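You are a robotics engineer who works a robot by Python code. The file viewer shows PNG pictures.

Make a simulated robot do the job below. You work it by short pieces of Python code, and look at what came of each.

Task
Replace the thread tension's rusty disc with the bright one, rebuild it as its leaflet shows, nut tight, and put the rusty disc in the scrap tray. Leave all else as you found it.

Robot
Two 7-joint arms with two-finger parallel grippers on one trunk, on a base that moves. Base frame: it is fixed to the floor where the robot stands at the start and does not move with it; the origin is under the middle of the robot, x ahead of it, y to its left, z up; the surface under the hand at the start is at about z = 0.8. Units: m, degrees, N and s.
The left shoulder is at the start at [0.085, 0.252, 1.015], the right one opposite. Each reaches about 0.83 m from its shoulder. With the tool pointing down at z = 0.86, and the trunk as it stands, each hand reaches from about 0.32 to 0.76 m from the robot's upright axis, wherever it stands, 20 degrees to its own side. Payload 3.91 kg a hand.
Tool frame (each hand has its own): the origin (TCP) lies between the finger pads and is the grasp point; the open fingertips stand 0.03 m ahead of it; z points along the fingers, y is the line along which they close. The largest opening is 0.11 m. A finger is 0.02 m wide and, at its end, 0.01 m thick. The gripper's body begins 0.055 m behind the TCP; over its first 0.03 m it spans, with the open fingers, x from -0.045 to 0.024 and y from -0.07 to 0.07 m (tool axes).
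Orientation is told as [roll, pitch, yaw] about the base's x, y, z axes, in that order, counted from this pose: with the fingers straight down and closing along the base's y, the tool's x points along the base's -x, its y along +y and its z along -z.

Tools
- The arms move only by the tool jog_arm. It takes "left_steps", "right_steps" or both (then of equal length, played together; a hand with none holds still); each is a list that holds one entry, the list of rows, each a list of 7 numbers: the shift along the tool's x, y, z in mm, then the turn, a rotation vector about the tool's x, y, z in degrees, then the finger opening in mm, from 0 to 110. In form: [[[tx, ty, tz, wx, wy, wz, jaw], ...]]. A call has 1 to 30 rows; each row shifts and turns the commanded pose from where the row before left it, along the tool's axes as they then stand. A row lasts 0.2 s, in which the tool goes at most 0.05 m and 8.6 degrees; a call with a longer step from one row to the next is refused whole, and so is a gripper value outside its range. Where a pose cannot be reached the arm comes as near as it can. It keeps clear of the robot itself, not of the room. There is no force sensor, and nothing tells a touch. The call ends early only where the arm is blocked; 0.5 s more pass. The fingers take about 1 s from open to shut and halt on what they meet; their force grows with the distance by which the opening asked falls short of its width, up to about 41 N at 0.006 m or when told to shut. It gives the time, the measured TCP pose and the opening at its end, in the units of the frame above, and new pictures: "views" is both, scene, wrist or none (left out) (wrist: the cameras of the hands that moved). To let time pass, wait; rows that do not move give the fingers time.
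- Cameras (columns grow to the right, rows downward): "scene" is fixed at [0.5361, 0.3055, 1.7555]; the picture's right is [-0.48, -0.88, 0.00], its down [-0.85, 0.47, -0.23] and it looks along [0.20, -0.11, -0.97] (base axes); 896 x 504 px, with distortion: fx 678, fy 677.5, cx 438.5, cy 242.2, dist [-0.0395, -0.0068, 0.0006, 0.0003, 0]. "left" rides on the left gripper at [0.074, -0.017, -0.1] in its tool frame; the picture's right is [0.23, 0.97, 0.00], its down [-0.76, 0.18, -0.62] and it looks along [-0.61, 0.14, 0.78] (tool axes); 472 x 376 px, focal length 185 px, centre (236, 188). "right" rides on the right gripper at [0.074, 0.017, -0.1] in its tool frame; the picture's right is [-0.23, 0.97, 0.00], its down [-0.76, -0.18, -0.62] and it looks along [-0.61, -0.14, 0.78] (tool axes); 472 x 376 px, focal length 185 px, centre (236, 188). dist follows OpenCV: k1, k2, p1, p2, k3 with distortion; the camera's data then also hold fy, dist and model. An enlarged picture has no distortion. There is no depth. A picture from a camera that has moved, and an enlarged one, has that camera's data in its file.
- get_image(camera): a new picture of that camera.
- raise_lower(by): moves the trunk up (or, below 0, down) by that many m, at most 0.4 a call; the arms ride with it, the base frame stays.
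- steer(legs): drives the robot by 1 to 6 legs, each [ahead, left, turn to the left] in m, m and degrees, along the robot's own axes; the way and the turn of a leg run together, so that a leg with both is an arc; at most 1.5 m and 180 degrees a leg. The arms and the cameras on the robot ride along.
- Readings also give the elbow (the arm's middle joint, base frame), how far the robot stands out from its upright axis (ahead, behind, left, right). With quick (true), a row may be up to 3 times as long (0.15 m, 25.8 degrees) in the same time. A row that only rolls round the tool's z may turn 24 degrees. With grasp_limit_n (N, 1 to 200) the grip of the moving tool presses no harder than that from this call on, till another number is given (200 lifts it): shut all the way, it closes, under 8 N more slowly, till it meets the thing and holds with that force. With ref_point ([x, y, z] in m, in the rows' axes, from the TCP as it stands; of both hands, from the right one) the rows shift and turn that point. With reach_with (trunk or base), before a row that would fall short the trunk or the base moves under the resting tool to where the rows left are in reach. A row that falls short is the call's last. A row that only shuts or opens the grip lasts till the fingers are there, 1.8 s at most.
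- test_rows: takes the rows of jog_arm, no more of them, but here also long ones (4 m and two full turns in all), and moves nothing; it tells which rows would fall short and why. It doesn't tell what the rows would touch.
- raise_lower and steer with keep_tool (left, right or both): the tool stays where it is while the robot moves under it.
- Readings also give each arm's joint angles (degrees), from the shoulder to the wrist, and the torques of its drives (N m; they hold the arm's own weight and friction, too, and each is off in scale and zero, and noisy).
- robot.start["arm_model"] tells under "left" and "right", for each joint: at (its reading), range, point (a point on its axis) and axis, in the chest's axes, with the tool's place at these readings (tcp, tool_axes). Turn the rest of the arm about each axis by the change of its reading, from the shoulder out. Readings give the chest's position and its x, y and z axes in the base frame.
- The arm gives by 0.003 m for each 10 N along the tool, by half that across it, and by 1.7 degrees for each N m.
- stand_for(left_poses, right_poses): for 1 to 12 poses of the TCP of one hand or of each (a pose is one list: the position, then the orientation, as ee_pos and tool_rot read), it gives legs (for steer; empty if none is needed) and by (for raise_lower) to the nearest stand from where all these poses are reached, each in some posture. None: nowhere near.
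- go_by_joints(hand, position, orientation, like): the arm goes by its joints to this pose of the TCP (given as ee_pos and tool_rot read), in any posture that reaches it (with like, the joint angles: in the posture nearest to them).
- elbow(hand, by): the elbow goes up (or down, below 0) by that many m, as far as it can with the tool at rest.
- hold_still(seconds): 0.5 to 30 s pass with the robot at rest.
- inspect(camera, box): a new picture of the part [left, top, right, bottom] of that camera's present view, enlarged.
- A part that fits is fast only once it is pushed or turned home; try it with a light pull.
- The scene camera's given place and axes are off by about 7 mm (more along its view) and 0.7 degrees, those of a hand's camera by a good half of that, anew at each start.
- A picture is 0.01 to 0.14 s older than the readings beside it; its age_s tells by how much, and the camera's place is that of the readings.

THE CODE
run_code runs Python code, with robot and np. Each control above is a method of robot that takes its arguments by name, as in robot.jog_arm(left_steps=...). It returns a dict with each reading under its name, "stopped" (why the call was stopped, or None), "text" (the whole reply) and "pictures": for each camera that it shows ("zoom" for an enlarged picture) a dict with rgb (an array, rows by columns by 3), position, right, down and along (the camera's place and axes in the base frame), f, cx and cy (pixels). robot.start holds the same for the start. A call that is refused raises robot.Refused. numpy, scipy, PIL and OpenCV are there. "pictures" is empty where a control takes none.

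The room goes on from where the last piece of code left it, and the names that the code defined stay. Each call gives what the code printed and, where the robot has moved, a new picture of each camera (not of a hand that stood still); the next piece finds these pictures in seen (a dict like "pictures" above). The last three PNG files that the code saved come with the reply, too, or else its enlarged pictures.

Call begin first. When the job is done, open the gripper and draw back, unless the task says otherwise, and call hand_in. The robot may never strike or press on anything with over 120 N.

Request:
begin()

```text
The code runs in /workdir/runs/start0.
time: 0.0
left_ee_pos: [0.4969, 0.2282, 0.969]
left_tool_rot: [0.0, 0.0, 0.0]
left_opening: 0.1098
left_joint angles: [124.1, 43.3, -63.5, 105.1, -83.4, 115.2, -116.8]
left_joint torques: [15.7, -0.34, 7.46, -0.39, 0.02, 0.11, -0.05]
left_elbow: [0.343, 0.464, 1.0236]
right_ee_pos: [0.565, -0.1756, 1.0399]
right_tool_rot: [0.0, 0.0, 0.0]
right_opening: 0.1099
right_joint angles: [138.4, 28.0, -72.8, 79.0, -81.9, 115.2, -125.4]
right_joint torques: [25.15, -1.06, 8.83, -0.05, 0.03, -0.03, 0.06]
right_elbow: [0.3795, -0.3851, 1.096]
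trunk travel left (down, up): [-0.275, 0.239]
robot x, y, heading: [0.0024, 0.0036, -0.2]
stands out: [0.617, 0.319, 0.538, 0.46]
chest position: [0.0686, 0.0006, 1.0269]
chest axes: [[0.82, 0.0, -0.5723], [0.0, 1.0, 0.0], [0.5723, 0.0, 0.82]]
at 0 s; pictures: scene, right, left
```

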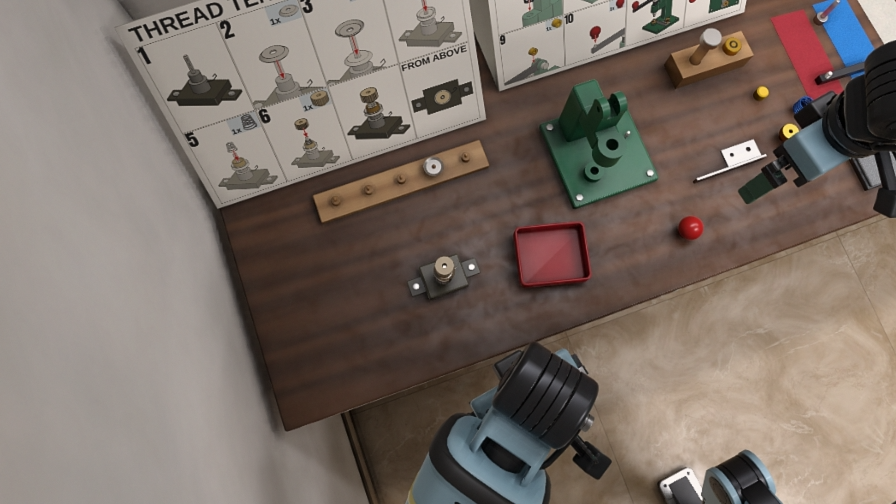

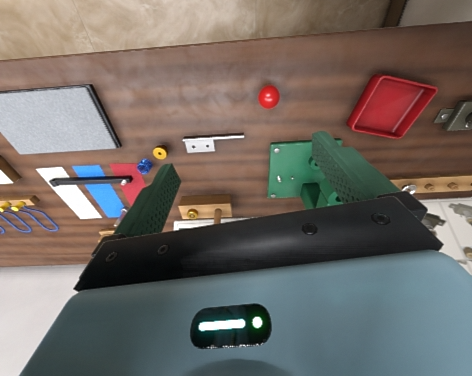

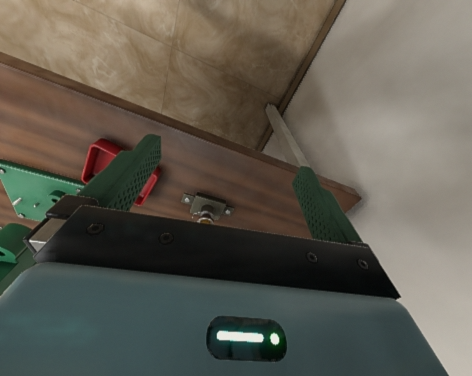

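```python
from PIL import Image
def save(p,name): Image.fromarray(p['rgb']).save(name)
def insp(cam,box,name):
    r=robot.inspect(camera=cam,box=box); p=r['pictures']['zoom']; save(p,name); return p
z1=insp('scene',[110,0,500,220],'a.png')
z2=insp('scene',[390,225,500,315],'b.png')
z3=insp('scene',[300,125,500,235],'c.png')
print(z1['rgb'].shape, z2['rgb'].shape)
print({k:v for k,v in z2.items() if k!='rgb'})
print(robot.start.keys())
print(robot.start['arm_model'])
```

```text
(506, 896, 3) (506, 896, 3)
{'position': array([0.5361, 0.3055, 1.7555]), 'right': array([-0.4826, -0.8759,  0.    ]), 'down': array([-0.8533,  0.4701, -0.2255]), 'along': array([ 0.1975, -0.1088, -0.9742]), 'f': 3804.2, 'cx': 411.5, 'cy': 96.3, 'age_s': 0.036}
dict_keys(['stopped', 'text', 'time', 'left_ee_pos', 'left_tool_rot', 'left_opening', 'left_joint angles', 'left_joint torques', 'left_elbow', 'right_ee_pos', 'right_tool_rot', 'right_opening', 'right_joint angles', 'right_joint torques', 'right_elbow', 'trunk travel left (down, up)', 'robot x, y, heading', 'stands out', 'chest position', 'chest axes', 'pictures', 'arm_model'])
{'left': {'at': [124.1, 43.34, -63.49, 105.15, -83.36, 115.16, -116.8], 'range': [[-66.0, 170.0], [-23.0, 147.0], [-147.0, 147.0], [2.0, 144.0], [-164.0, 164.0], [-115.0, 115.0], [-172.0, 172.0]], 'point': [[0.02, 0.182, 0.0], [0.02, 0.252, 0.0], [0.0801, 0.3205, 0.0407], [0.2282, 0.4609, 0.1571], [0.2567, 0.3963, 0.2318], [0.2759, 0.2276, 0.3535], [0.3073, 0.2276, 0.3084]], 'axis': [[0.0, -1.0, 0.0], [-0.5607, 0.0, 0.828], [-0.6022, -0.6863, -0.4078], [0.7554, -0.3247, -0.5692], [-0.0919, 0.8075, -0.5826], [0.7318, 0.4515, 0.5104], [-0.5721, 0.0001, 0.8202]], 'slides': [False, False, False, False, False, False, False], 'tcp': [0.3846, 0.2276, 0.1977], 'tool_axes':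 [[-0.8202, -0.0008, -0.5721], [-0.0005, 1.0, -0.0005], [0.5721, -0.0001, -0.8202]]}, 'right': {'at': [138.44, 28.0, -72.75, 78.98, -81.93, 115.16, -125.39], 'range': [[-66.0, 170.0], [-23.0, 147.0], [-147.0, 147.0], [2.0, 144.0], [-164.0, 164.0], [-115.0, 115.0], [-172.0, 172.0]], 'point': [[0.02, -0.182, 0.0], [0.02, -0.252, 0.0], [0.0785, -0.2989, 0.066], [0.2172, -0.3829, 0.2359], [0.2523, -0.3291, 0.316], [0.2912, -0.1749, 0.4515], [0.3227, -0.1749, 0.4065]], 'axis': [[0.0, -1.0, 0.0], [0.7483, 0.0, -0.6633], [0.5857, -0.4694, 0.6607], [-0.807, -0.2618, 0.5293], [0.1861, 0.738, 0.6487], [-0.6682, 0.5791, -0.4671], [0.5729, -0.0002, -0.8196]], 'slides': [False, False, False, False, False, False, False], 'tcp': [0.4, -0.1749, 0.2958], 'tool_axes': [[-0.8196, 0.0, -0.5729], [0.0001, 1.0, -0.0002], [0.5729, -0.0002, -0.8196]]}}
at 0 s; pictures: a.png, b.png, c.png
```

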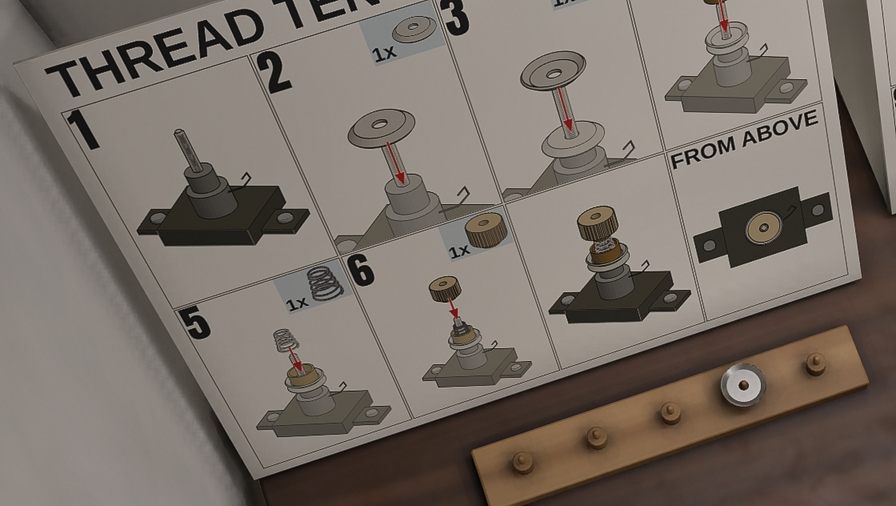

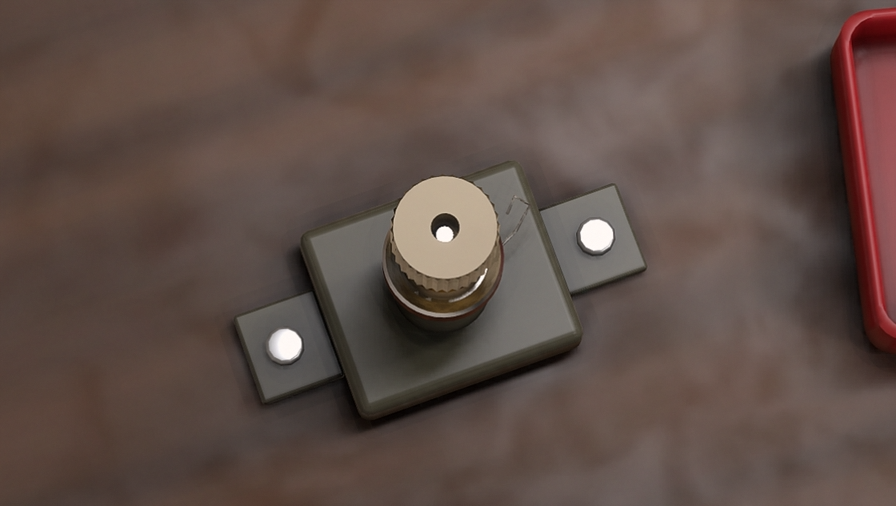

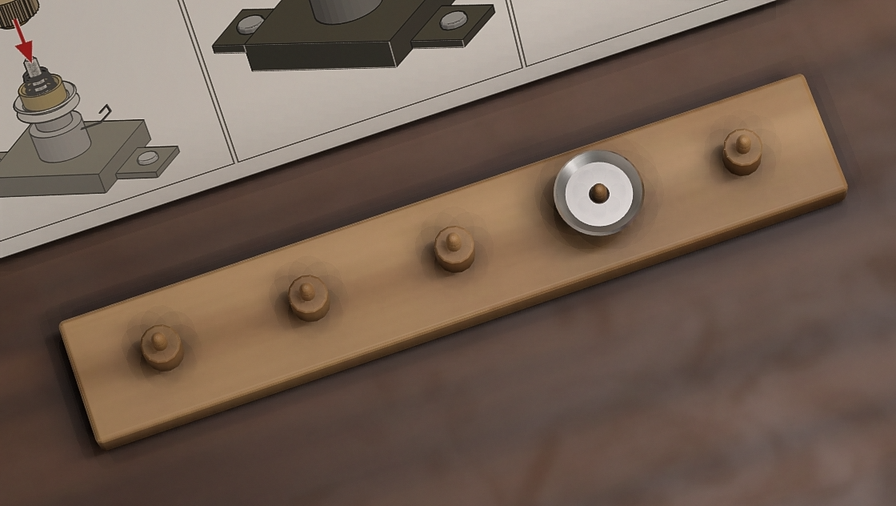

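```python
z1=insp('scene',[215,0,400,110],'a.png')
z2=insp('scene',[335,0,485,150],'b.png')
z3=insp('scene',[190,85,360,200],'c.png')
```

```text
at 0 s; pictures: a.png, b.png, c.png
```

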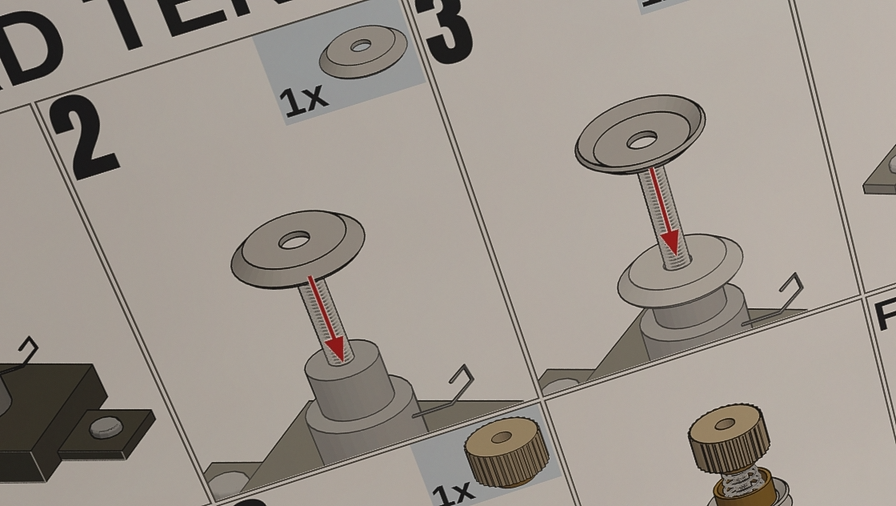

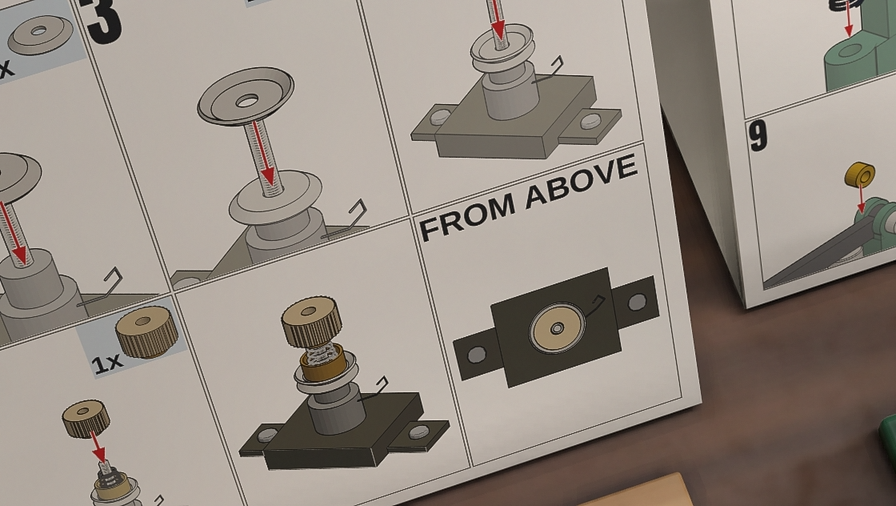

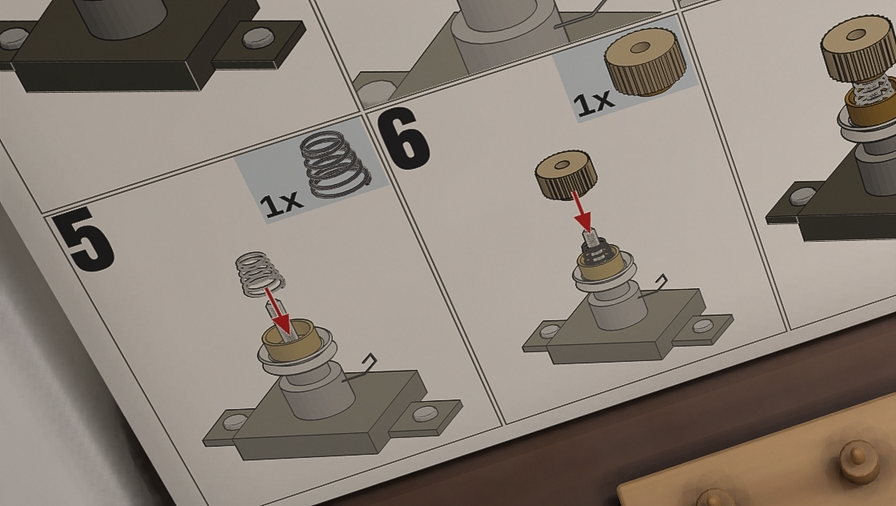

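```python
import cv2
from scipy.spatial.transform import Rotation as Rot
np.set_printoptions(precision=4,suppress=True)
def ray(p,u,v):
    x=(u-p['cx'])/p['f']; y=(v-p['cy'])/p.get('fy',p['f'])
    if 'dist' in p and p['dist'] is not None:
        pt=cv2.undistortPoints(np.array([[[x,y]]],float),np.eye(3),np.array(p['dist'],float))[0,0]; x,y=pt
    d=np.array(p['along'])+x*np.array(p['right'])+y*np.array(p['down'])
    return np.array(p['position']),d/np.linalg.norm(d)
def onz(p,u,v,z):
    o,d=ray(p,u,v); return o+d*(z-o[2])/d[2]
def proj(p,X):
    d=np.array(X)-p['position']; z=d@p['along']
    return np.array([p['cx']+p['f']*(d@p['right'])/z, p['cy']+p['f']*(d@p['down'])/z])
S=robot.start['pictures']['scene']
print({k:v for k,v in S.items() if k!='rgb'})
for n,(u,v,z) in dict(screwL=(416,286,.805),screwR=(471.5,267,.805),nut=(444.5,266,.87),peg1=(336,201,.82),peg2=(368,190,.82),peg3=(401,179,.82),disc=(433,166,.82),peg5=(465,157,.82),tray=(552,255,.8),tblcorner=(286,430,.8),tbl2=(896,217,.8),leafL=(220,208,.8),leafR=(485,121,.8),tblback=(220,212,.8),green=(598,150,.8)).items():
    print(n,onz(S,u,v,z))
zb=insp('scene',[410,145,460,190],'a.png')
zt=insp('scene',[420,245,470,295],'b.png')
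```

```text
{'position': array([0.5361, 0.3055, 1.7555]), 'right': array([-0.4826, -0.8759,  0.    ]), 'down': array([-0.8533,  0.4701, -0.2255]), 'along': array([ 0.1975, -0.1088, -0.9742]), 'f': 678.0, 'cx': 438.5, 'cy': 242.2, 'fy': 677.5, 'dist': array([-0.0395, -0.0068,  0.0006,  0.0003,  0.    ]), 'model': 'radial', 'age_s': 0.036}
screwL [0.6883 0.2581 0.805 ]
screwR [0.6742 0.1756 0.805 ]
nut [0.6833 0.2153 0.87  ]
peg1 [0.8502 0.3008 0.82  ]
peg2 [0.8427 0.2528 0.82  ]
peg3 [0.8343 0.2032 0.82  ]
disc [0.8294 0.1531 0.82  ]
peg5 [0.819  0.1055 0.82  ]
tray [0.6343 0.0646 0.8   ]
tblcorner [0.5996 0.5084 0.8   ]
tbl2 [ 0.4351 -0.4166  0.8   ]
leafL [0.9302 0.4553 0.8   ]
leafR [0.8607 0.0464 0.8   ]
tblback [0.9246 0.4578 0.8   ]
green [ 0.7388 -0.079   0.8   ]
at 0 s; pictures: a.png, b.png
```

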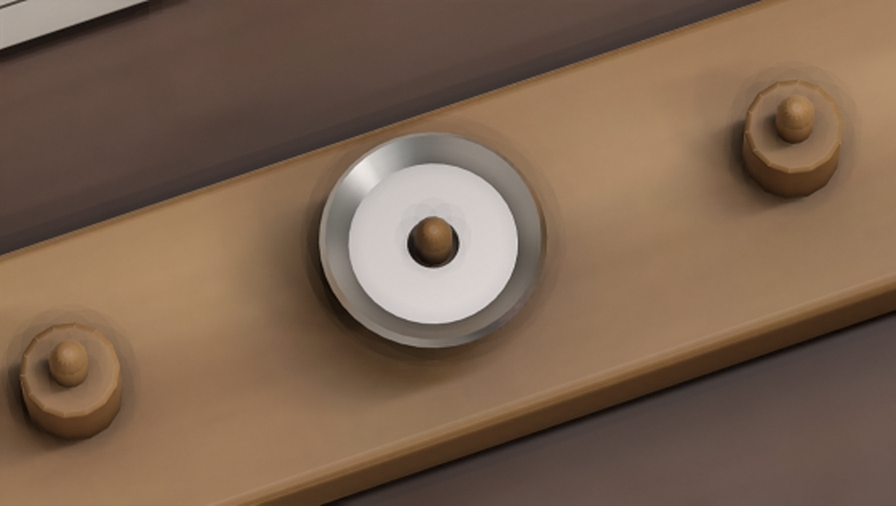

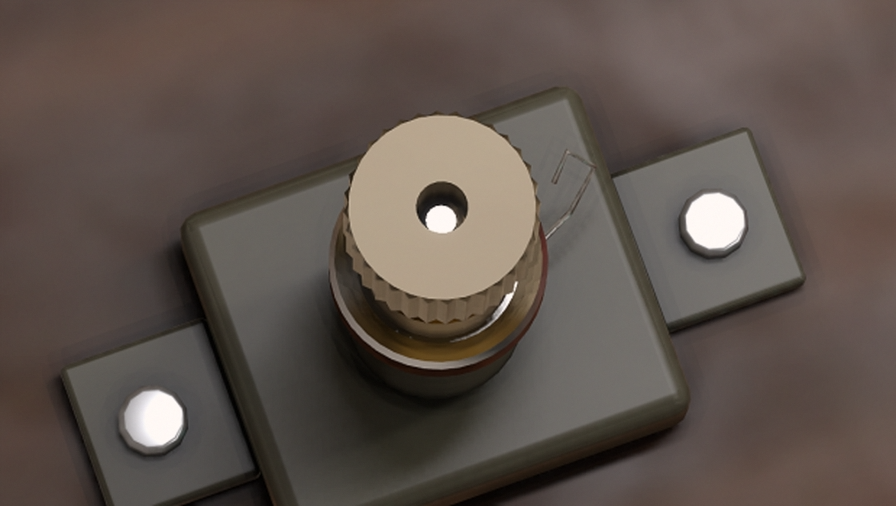

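```python
th=np.radians(-10.1); TX=np.array([np.cos(th),np.sin(th),0]); TY=np.array([-np.sin(th),np.cos(th),0])
def tf(P): return np.array([P@TX,P@TY,P[2]])
z=insp('scene',[250,330,560,504],'a.png')
for (u,v,zz) in [(345,415,0),(352,412,0),(365,500,0),(373,500,0),(345,415,.1),(365,500,.1)]:
    print(u,v,zz,tf(onz(S,u,v,zz)))
z=insp('scene',[586,330,896,504],'b.png')
z=insp('left',[100,60,380,260],'c.png')
print(robot.stand_for(left_poses=[[0.683,0.215,0.87,0,0,0],[0.85,0.30,0.85,0,0,0],[0.82,0.105,0.85,0,0,0],[0.85,0.30,0.95,0,0,0],[0.683,0.215,0.97,0,0,0]])['text'])
```

```text
345 415 0 [0.5117 0.6307 0.    ]
352 412 0 [0.5131 0.6118 0.    ]
365 500 0 [0.3013 0.6443 0.    ]
373 500 0 [0.295  0.6256 0.    ]
345 415 0.1 [0.5095 0.6172 0.1   ]
365 500 0.1 [0.3111 0.63   0.1   ]
legs: [[0.3, 0.0, 0.0]]
by: 0.0
at 0 s; pictures: scene, a.png, b.png, c.png
```

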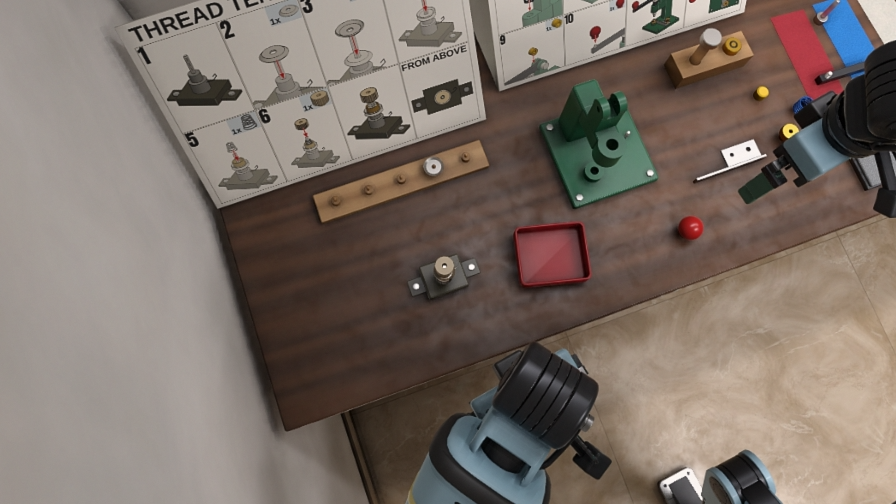

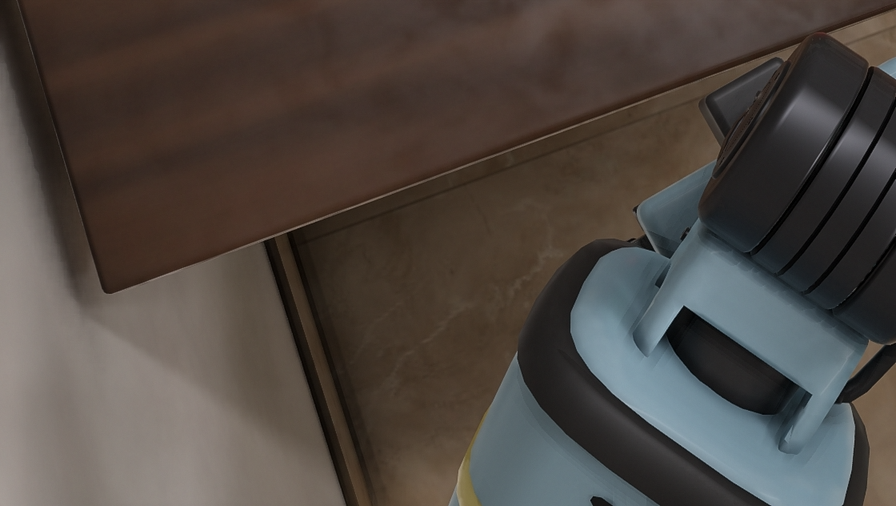

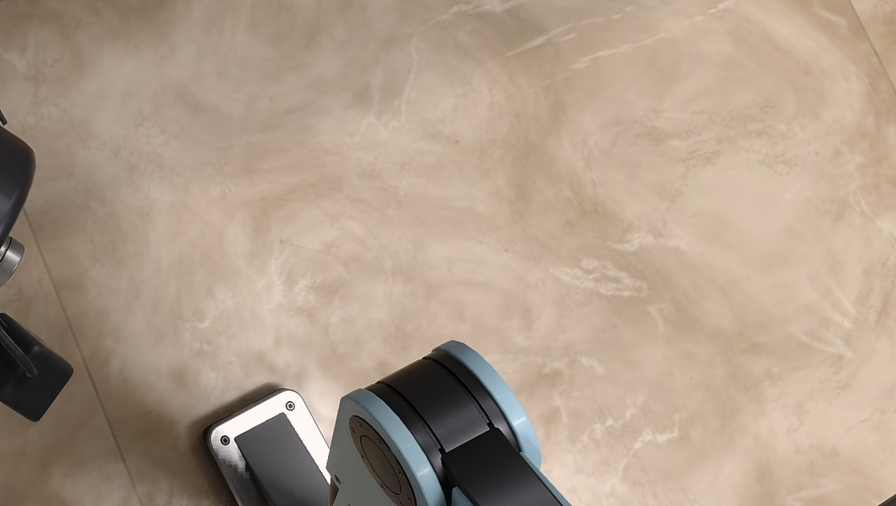

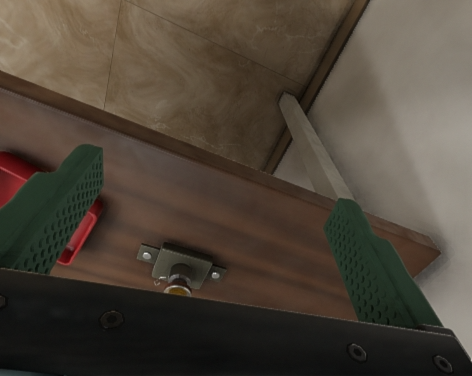

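```python
R0=np.array([[-1,0,0],[0,1,0],[0,0,-1.]]).T
def R_of(rpy): return Rot.from_euler('xyz',rpy,degrees=True).as_matrix()@R0
def rpy_of(R): return Rot.from_matrix(R@R0.T).as_euler('xyz',degrees=True)
AM=robot.start['arm_model']
last=robot.start
def chest(r=None):
    r=r or last
    return np.array(r['chest position']),np.array(r['chest axes']).T
def fk(h,q,ch=None):
    m=AM[h]; cp,cR=ch or chest()
    R=np.eye(3); t=np.zeros(3); pts=[]
    for i in range(7):
        a=np.array(m['axis'][i]); a/=np.linalg.norm(a); p=np.array(m['point'][i])
        pts.append(cp+cR@(R@p+t))
        Ri=Rot.from_rotvec(a*np.radians(q[i]-m['at'][i])).as_matrix()
        t=R@(p-Ri@p)+t; R=R@Ri
    return cp+cR@(R@np.array(m['tcp'])+t), cR@R@np.array(m['tool_axes']).T, np.array(pts)
for h in ['left','right']:
    p,R,pts=fk(h,last[h+'_joint angles']); print(p,rpy_of(R)); print(pts)
from scipy.optimize import least_squares
def ik(h,P,R,q0,ch=None,w=1e-5):
    rg=np.array(AM[h]['range'],float); q0=np.clip(np.array(q0,float),rg[:,0]+.01,rg[:,1]-.01)
    def f(q):
        p,Rr,_=fk(h,q,ch)
        return np.r_[p-P,0.2*Rot.from_matrix(Rr@R.T).as_rotvec(),w*(q-q0)]
    s=least_squares(f,q0,bounds=(rg[:,0],rg[:,1]),max_nfev=60)
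    return s.x,np.linalg.norm(s.fun[:6]),fk(h,s.x,ch)[2][3]
L=robot.start['pictures']['left']; print({k:v for k,v in L.items() if k!='rgb'})
for uv,zz in [((740,452),.5),((740,452),.3),((685,468),.05),((685,468),.2)]: print(onz(S,*uv,zz))
```

```text
[0.4973 0.2282 0.9689] [0.0377 0.0248 0.0647]
[[0.085  0.1826 1.0155]
 [0.085  0.2526 1.0155]
 [0.1576 0.321  1.0144]
 [0.3458 0.4613 1.0251]
 [0.4119 0.3967 1.07  ]
 [0.4974 0.228  1.1588]
 [0.4973 0.2281 1.1039]]
[ 0.5657 -0.1744  1.0399] [-0.079   0.0623  0.0313]
[[ 0.085  -0.1814  1.0155]
 [ 0.085  -0.2514  1.0155]
 [ 0.1708 -0.2983  1.036 ]
 [ 0.3818 -0.3823  1.0958]
 [ 0.4564 -0.3284  1.1413]
 [ 0.566  -0.1742  1.2299]
 [ 0.5659 -0.1742  1.1749]]
{'position': array([0.4216, 0.2107, 1.0685]), 'right': array([-0.2283,  0.9736,  0.0007]), 'down': array([0.7623, 0.1783, 0.6222]), 'along': array([ 0.6056,  0.1427, -0.7829]), 'f': 184.7, 'cx': 236.0, 'cy': 188.0, 'age_s': 0.031}
[ 0.1914 -0.1219  0.5   ]
[ 0.1365 -0.19    0.3   ]
[ 0.103  -0.1365  0.05  ]
[ 0.1411 -0.0976  0.2   ]
at 0 s; pictures: none, as the robot has not moved
```

```python
def show(r,hs=('left','right')):
    for h in hs:
        print(h,np.array(r[h+'_ee_pos']),r[h+'_tool_rot'],'open',r[h+'_opening'],'q',r[h+'_joint angles'],'elbowT',tf(np.array(r[h+'_elbow'])))
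    print('t',r['time'],'stopped',r['stopped'],'base',r['robot x, y, heading'],'chest',r['chest position'])
last=robot.steer(legs=[[0.2,-0.12,0]])
show(last); print(last['text'])
```

```text
left [0.7001 0.1076 0.9691] [0.0, 0.0, 0.0] open 0.1098 q [124.1, 43.3, -63.5, 105.2, -83.4, 115.2, -116.8] elbowT [0.4771 0.4342 1.0225]
right [ 0.7691 -0.2951  1.0397] [0.0, 0.0, 0.0] open 0.1099 q [138.4, 28.0, -72.8, 79.0, -81.9, 115.2, -125.4] elbowT [ 0.6628 -0.3914  1.0952]
t 2.1 stopped None base [0.1991, -0.1195, 0.2] chest [0.2714, -0.1199, 1.0258]
time: 2.1
left_ee_pos: [0.7001, 0.1076, 0.9691]
left_tool_rot: [0.0, 0.0, 0.0]
left_opening: 0.1098
left_joint angles: [124.1, 43.3, -63.5, 105.2, -83.4, 115.2, -116.8]
left_joint torques: [15.61, -0.43, 6.97, 0.03, 0.06, 0.13, -0.06]
left_elbow: [0.5458, 0.3438, 1.0225]
right_ee_pos: [0.7691, -0.2951, 1.0397]
right_tool_rot: [0.0, 0.0, 0.0]
right_opening: 0.1099
right_joint angles: [138.4, 28.0, -72.8, 79.0, -81.9, 115.2, -125.4]
right_joint torques: [24.8, -0.42, 9.37, 0.22, 0.02, 0.07, 0.0]
right_elbow: [0.5839, -0.5016, 1.0952]
trunk travel left (down, up): [-0.275, 0.239]
robot x, y, heading: [0.1991, -0.1195, 0.2]
stands out: [0.618, 0.319, 0.538, 0.46]
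chest position: [0.2714, -0.1199, 1.0258]
chest axes: [[0.8199, 0.0, -0.5725], [0.0001, 1.0, 0.0002], [0.5725, -0.0002, 0.8199]]
at 2 s; pictures: scene, right, left
```

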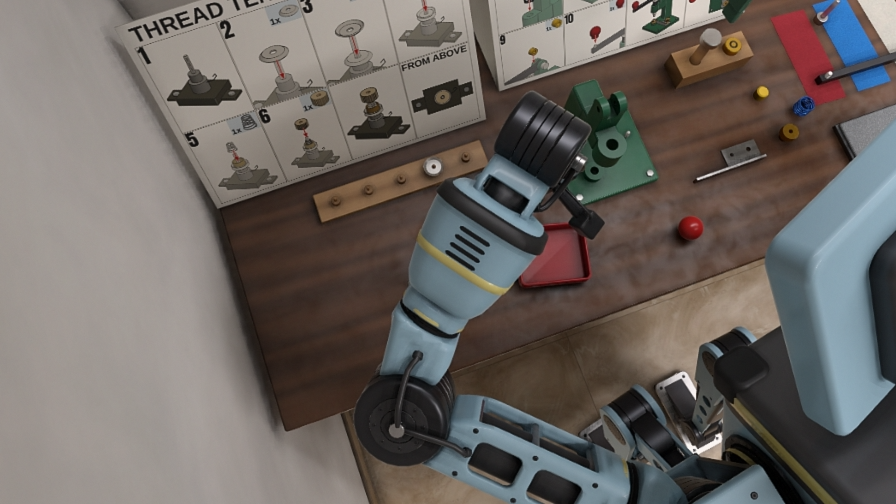

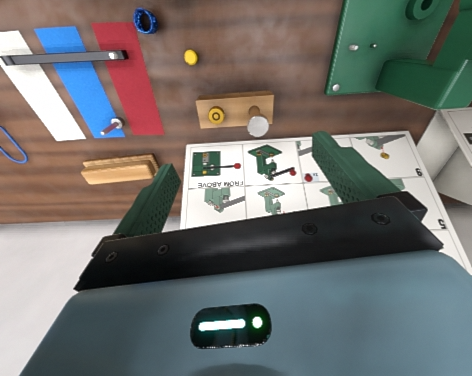

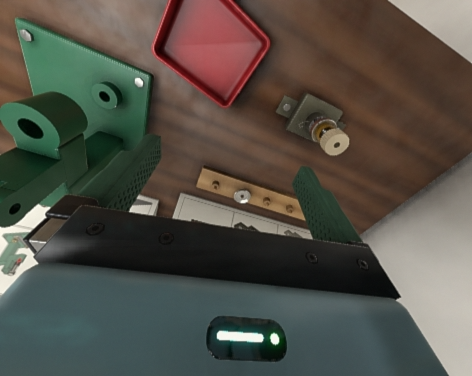

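```python
def pose(h,r=None):
    r=r or last
    return np.array(r[h+'_ee_pos'],float),R_of(r[h+'_tool_rot'])
JAW={'left':110,'right':110}
def rows_between(P0,Ra,P1,Rb,jaw,vs=0.03,ws=8.0,n=None,ease=True):
    d=np.linalg.norm(P1-P0); rv=Rot.from_matrix(Ra.T@Rb).as_rotvec(); a=np.degrees(np.linalg.norm(rv))
    if n is None: n=max(1,int(np.ceil(max(d/vs,a/ws)-1e-9)))
    rows=[]
    for i in range(n):
        Rc=Ra@Rot.from_rotvec(rv*i/n).as_matrix()
        rows.append([*(Rc.T@(P1-P0)/n*1000),*np.degrees(rv/n),jaw])
    return [[float(x) for x in r] for r in rows]
def jog(h,rows,**kw):
    global last
    for i in range(0,len(rows),30):
        last=robot.jog_arm(**{h+'_steps':[rows[i:i+30]]},**kw)
        if last['stopped']: print('STOPPED',last['stopped']); break
    return last
def test(h,P,R,P0=None):
    p,r=pose(h)
    rows=rows_between(p,r,np.array(P,float),R,JAW[h],vs=.05,ws=8.5)
    if len(rows)>30: rows=rows_between(p,r,np.array(P,float),R,JAW[h],n=30)
    return robot.test_rows(**{h+'_steps':[rows]})['text']
def goto(h,P,R=None,jaw=None,vs=0.03,ws=8.0,quiet=False,**kw):
    p,r=pose(h)
    if R is None: R=r
    if jaw is not None: JAW[h]=jaw
    P=np.array(P,float)
    jog(h,rows_between(p,r,P,R,JAW[h],vs,ws),**kw)
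    p,r=pose(h)
    if not quiet:
        print(h,'err mm',(p-P)*1000,'deg',np.degrees(Rot.from_matrix(r@R.T).as_rotvec())); show(last,[h])
    return last
def campose(h,P,R):
    s=1 if h=='right' else -1
    return P+R@np.array([0.074,0.017*s,-0.1])
DB=[]
def zoom(cam,box,name=None):
    r=robot.inspect(camera=cam,box=[int(round(b)) for b in box]); p=r['pictures']['zoom']
    if name: save(p,name)
    if cam!='scene': p['tool']=pose(cam)
    p['cam']=cam; DB.append(p); return p
def pic(cam):
    p=robot.get_image(camera=cam)['pictures'][cam]
    if cam!='scene': p['tool']=pose(cam)
    p['cam']=cam; return p
def nomcam(h):
    P,R=pose(h); s=1 if h=='right' else -1
    return dict(position=P+R@np.array([0.074,0.017*s,-0.1]),right=R@np.array([-0.2283*s,0.9736,0]),down=R@np.array([-0.7623,-0.1783*s,-0.6222]),along=R@np.array([-0.6056,-0.1427*s,0.7829]),f=184.7,cx=236,cy=188)
def zoomat(cam,X,half=40,name=None):
    c=S if cam=='scene' else nomcam(cam)
    u,v=proj(c,X)
    W,H=(896,504) if cam=='scene' else (472,376)
    hx=half*W/H if cam!='scene' else half*W/H
    u=np.clip(u,hx,W-hx); v=np.clip(v,half,H-half)
    return zoom(cam,[u-hx,v-half,u+hx,v+half],name)
zoom('left',[270,80,370,170],'a.png'); zoom('left',[200,165,290,230],'b.png')
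print(test('left',[0.60,0.2,0.95],R_of([0,-40,0])))
```

```text
left hand would fall short: row 5 (row 5: joint 4 at its end (1 is at the shoulder); short by 0.027 m and 8.0 degrees; the last pose is in reach with the trunk moved by -0.1 m; with reach_with the robot looks for a place from which the rows are in reach)
at 2 s; pictures: scene, a.png, b.png
```

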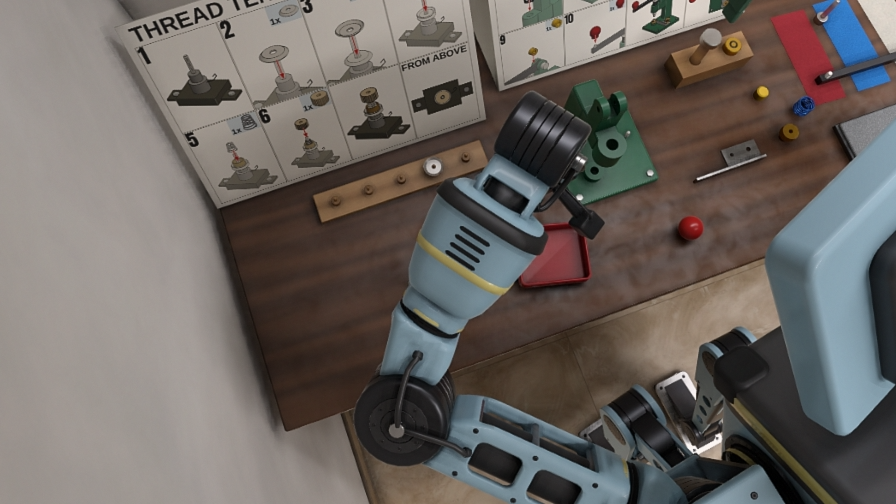

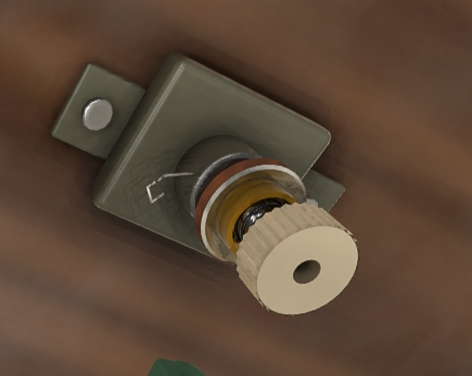

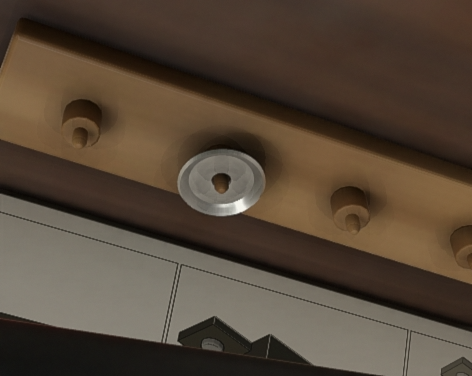

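```python
print(test('left',[0.683,0.215,0.96],R_of([0,0,0])))
goto('left',[0.683,0.215,0.96],R_of([0,0,0]))
zoomat('left',[0.683,0.215,0.85],55,'a.png')
```

```text
every row is in reach
left err mm [ 0.6  1.8 -0.7] deg [-0.1  0.   0. ]
left [0.6836 0.2168 0.9593] [-0.1, 0.0, 0.0] open 0.1098 q [131.8, 62.0, -75.8, 107.8, -80.1, 108.2, -132.2] elbowT [0.3868 0.4874 1.0447]
t 3.4 stopped None base [0.1995, -0.1197, 0.2] chest [0.2707, -0.1205, 1.0296]
at 3 s; pictures: scene, left, a.png
```

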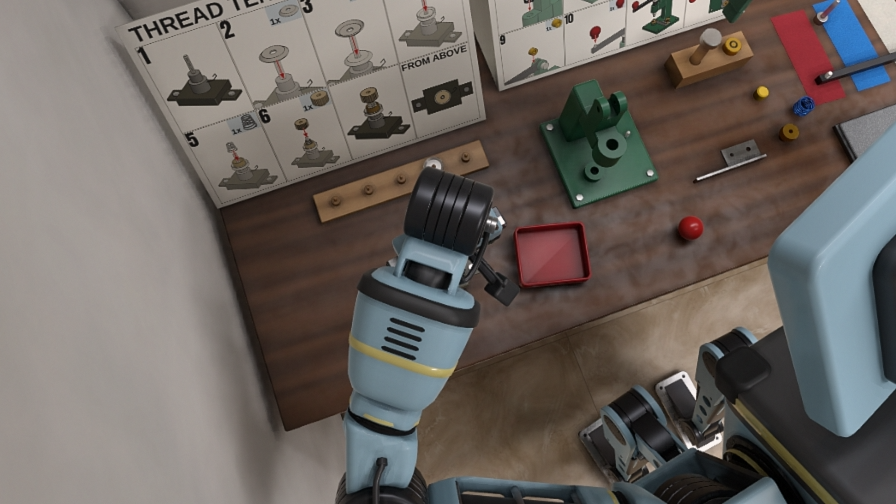

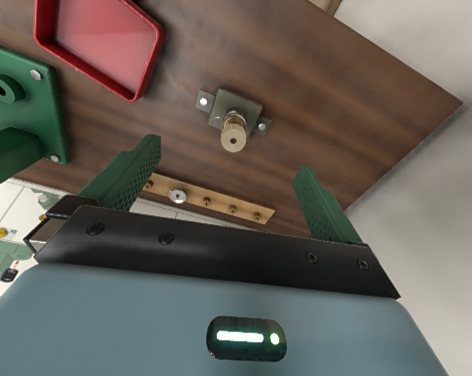

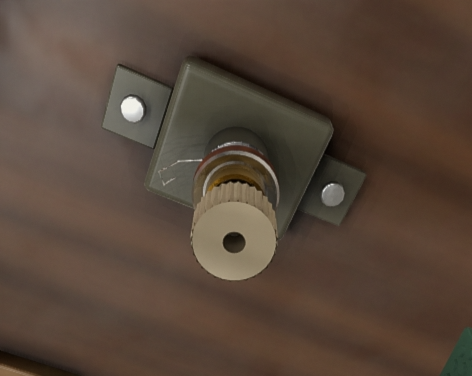

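```python
CAL=[]
C0=np.array([0.683,0.215,0.85])
def calview():
    p=zoomat('left',C0,55); CAL.append(p); print(len(CAL)-1,p['tool'][0],last['left_tool_rot'],last['left_joint angles'],tf(np.array(last['left_elbow'])),last['chest position'])
calview()
for yaw in [60,120,180,240]:
    jog('left',[[0,0,0,0,0,-15,110]]*4)
    calview()
def sheet(ps,name,cols=3):
    ims=[p['rgb'] if isinstance(p,dict) else p for p in ps]
    h=max(i.shape[0] for i in ims); w=max(i.shape[1] for i in ims); rows=(len(ims)+cols-1)//cols
    out=np.zeros((rows*h,cols*w,3),np.uint8)
    for k,i in enumerate(ims): out[(k//cols)*h:(k//cols)*h+i.shape[0],(k%cols)*w:(k%cols)*w+i.shape[1]]=i
    Image.fromarray(out).save(name)
sheet(CAL,'a.png')
```

```text
0 [0.6836 0.2168 0.9593] [-0.1, 0.0, 0.0] [131.8, 62.0, -75.8, 107.8, -80.1, 108.2, -132.2] [0.3868 0.4874 1.0447] [0.2707, -0.1205, 1.0296]
1 [0.6825 0.2159 0.9592] [0.0, -0.1, 60.3] [133.5, 62.4, -78.9, 108.4, -79.8, 106.5, -71.9] [0.3848 0.4907 1.0584] [0.2696, -0.1195, 1.0343]
2 [0.6827 0.216  0.9592] [-0.2, -0.1, 120.1] [132.6, 62.3, -79.1, 108.4, -80.4, 106.0, -12.0] [0.3838 0.4902 1.0592] [0.2688, -0.1197, 1.038]
3 [0.6823 0.2143 0.96  ] [-0.1, 0.1, -180.0] [132.1, 62.3, -79.4, 108.6, -80.6, 105.6, 48.0] [0.384  0.489  1.0625] [0.2696, -0.1202, 1.0437]
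4 [0.6814 0.2146 0.9609] [0.0, 0.0, -120.0] [131.7, 62.4, -80.0, 108.6, -80.8, 105.0, 107.7] [0.3816 0.4882 1.0679] [0.268, -0.1188, 1.0472]
at 9 s; pictures: scene, left, a.png
```

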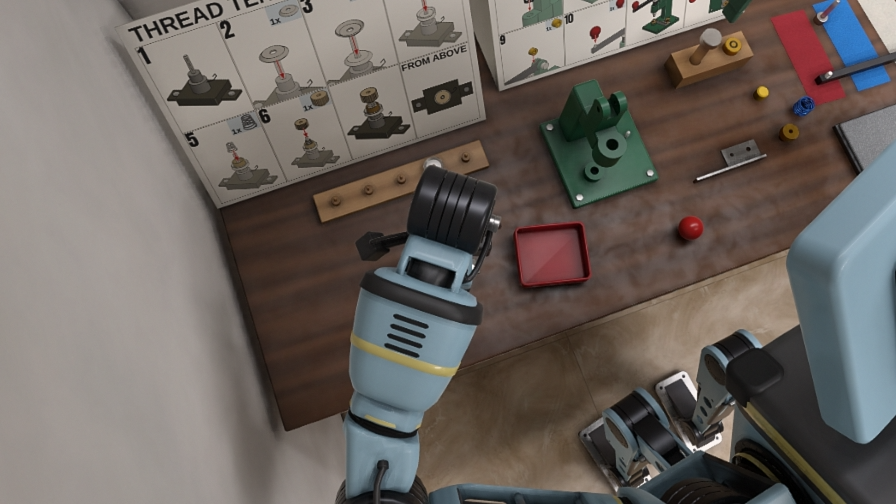

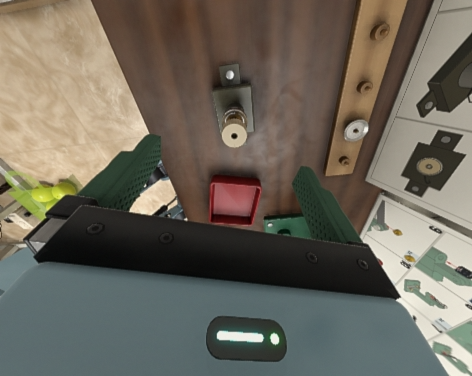

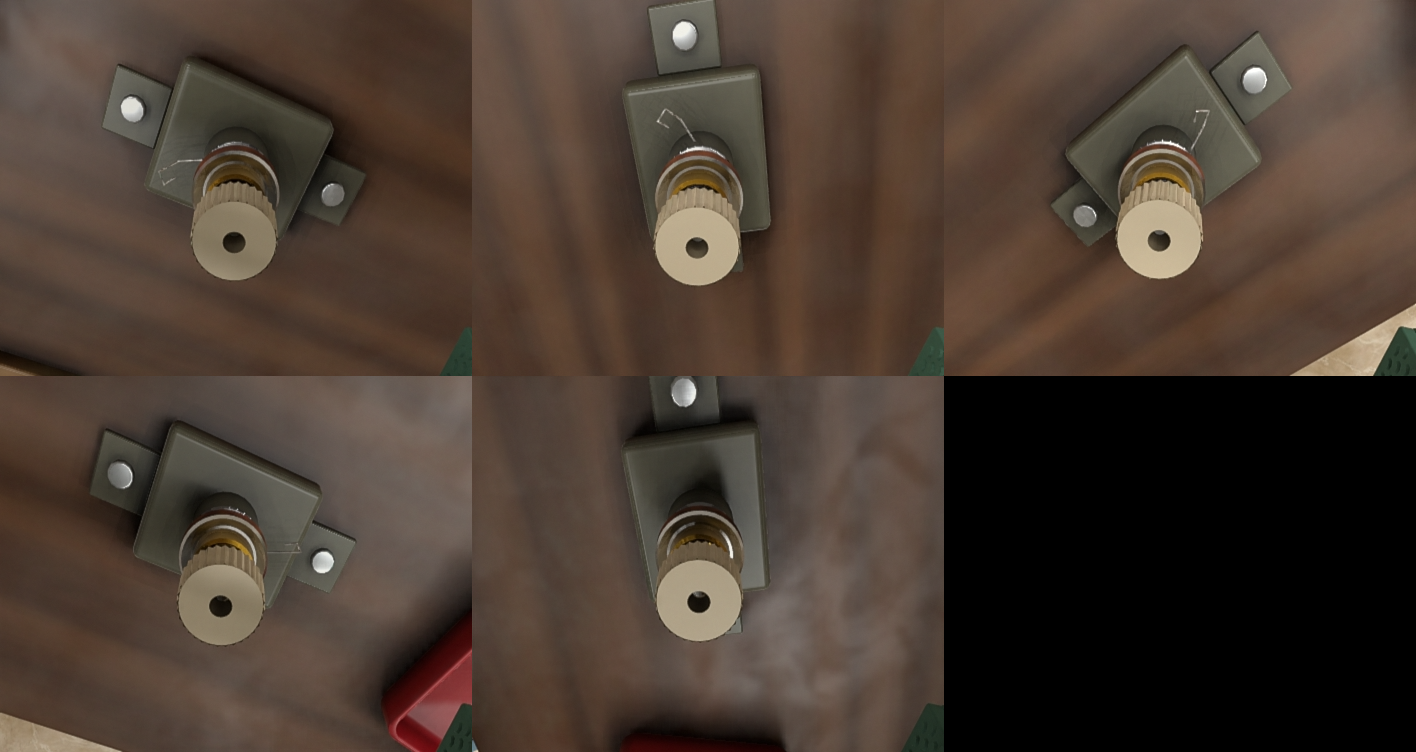

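```python
def calview():
    p=zoomat('left',C0-[0,0,0.01],70); CAL.append(p); print(len(CAL)-1,p['tool'][0],last['left_tool_rot'],last['left_joint angles'],tf(np.array(last['left_elbow'])),last['chest position'])
jog('left',[[0,0,0,0,0,15,110]]*5)
goto('left',[0.683,0.215,0.925],R_of([0,0,165]),quiet=True); calview()
goto('left',[0.70,0.215,0.93],R_of([0,0,165]),quiet=True); calview()
goto('left',[0.683,0.215,0.93],R_of([0,0,90]),quiet=True); calview()
goto('left',[0.683,0.215,0.925],R_of([0,0,-10]),quiet=True); calview()
goto('left',[0.655,0.215,0.925],R_of([0,0,-10]),quiet=True); calview()
goto('left',[0.72,0.215,0.925],R_of([0,0,-10]),quiet=True); calview()
goto('left',[0.70,0.17,0.93],R_of([0,0,-10]),quiet=True); calview()
goto('left',[0.70,0.25,0.93],R_of([0,0,-10]),quiet=True); calview()
goto('left',[0.70,0.21,0.93],R_of([0,-20,-10]),quiet=True); calview()
sheet(CAL[5:],'a.png')
```

```text
5 [0.6834 0.2141 0.924 ] [0.1, 0.2, 165.0] [125.1, 63.1, -75.6, 110.5, -84.3, 103.8, 33.1] [0.3822 0.4918 1.0376] [0.2692, -0.119, 1.0388]
6 [0.699  0.2164 0.9308] [0.2, 0.1, 165.0] [125.8, 60.9, -74.6, 106.5, -84.6, 105.5, 31.4] [0.395  0.4856 1.0366] [0.2712, -0.1191, 1.0328]
7 [0.6831 0.2147 0.9291] [0.0, -0.3, 89.8] [123.2, 62.3, -71.4, 110.1, -84.7, 106.7, -41.6] [0.3842 0.4862 1.0289] [0.2696, -0.1187, 1.0348]
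8 [0.6837 0.2148 0.9249] [-0.4, 0.2, -9.8] [119.3, 61.8, -67.6, 109.9, -85.7, 107.7, -141.4] [0.3878 0.4896 1.0206] [0.2698, -0.1193, 1.036]
9 [0.6544 0.2135 0.9269] [0.3, -0.1, -9.8] [118.6, 65.2, -65.1, 116.7, -83.6, 108.6, -137.8] [0.3707 0.495  1.0178] [0.2709, -0.1197, 1.0319]
10 [0.7203 0.2164 0.9226] [-0.1, 0.1, -10.0] [121.7, 57.7, -70.5, 101.7, -87.8, 107.0, -146.0] [0.4097 0.478  1.0222] [0.2707, -0.1208, 1.0342]
11 [0.6998 0.168  0.9311] [0.0, -0.1, -10.0] [126.3, 54.9, -74.8, 107.5, -83.9, 105.5, -136.4] [0.4241 0.4686 1.0343] [0.2695, -0.1204, 1.0325]
12 [0.7003 0.2509 0.9293] [-0.2, 0.0, -10.1] [124.6, 64.2, -72.9, 104.0, -85.7, 106.4, -149.7] [0.3745 0.4929 1.0289] [0.2719, -0.12, 1.0323]
13 [0.7003 0.2098 0.9295] [0.6, -20.1, -10.2] [121.4, 69.4, -69.8, 120.5, -95.8, 90.5, -139.9] [0.3488 0.5013 1.0233] [0.272, -0.1199, 1.0322]
at 22 s; pictures: scene, left, a.png
```

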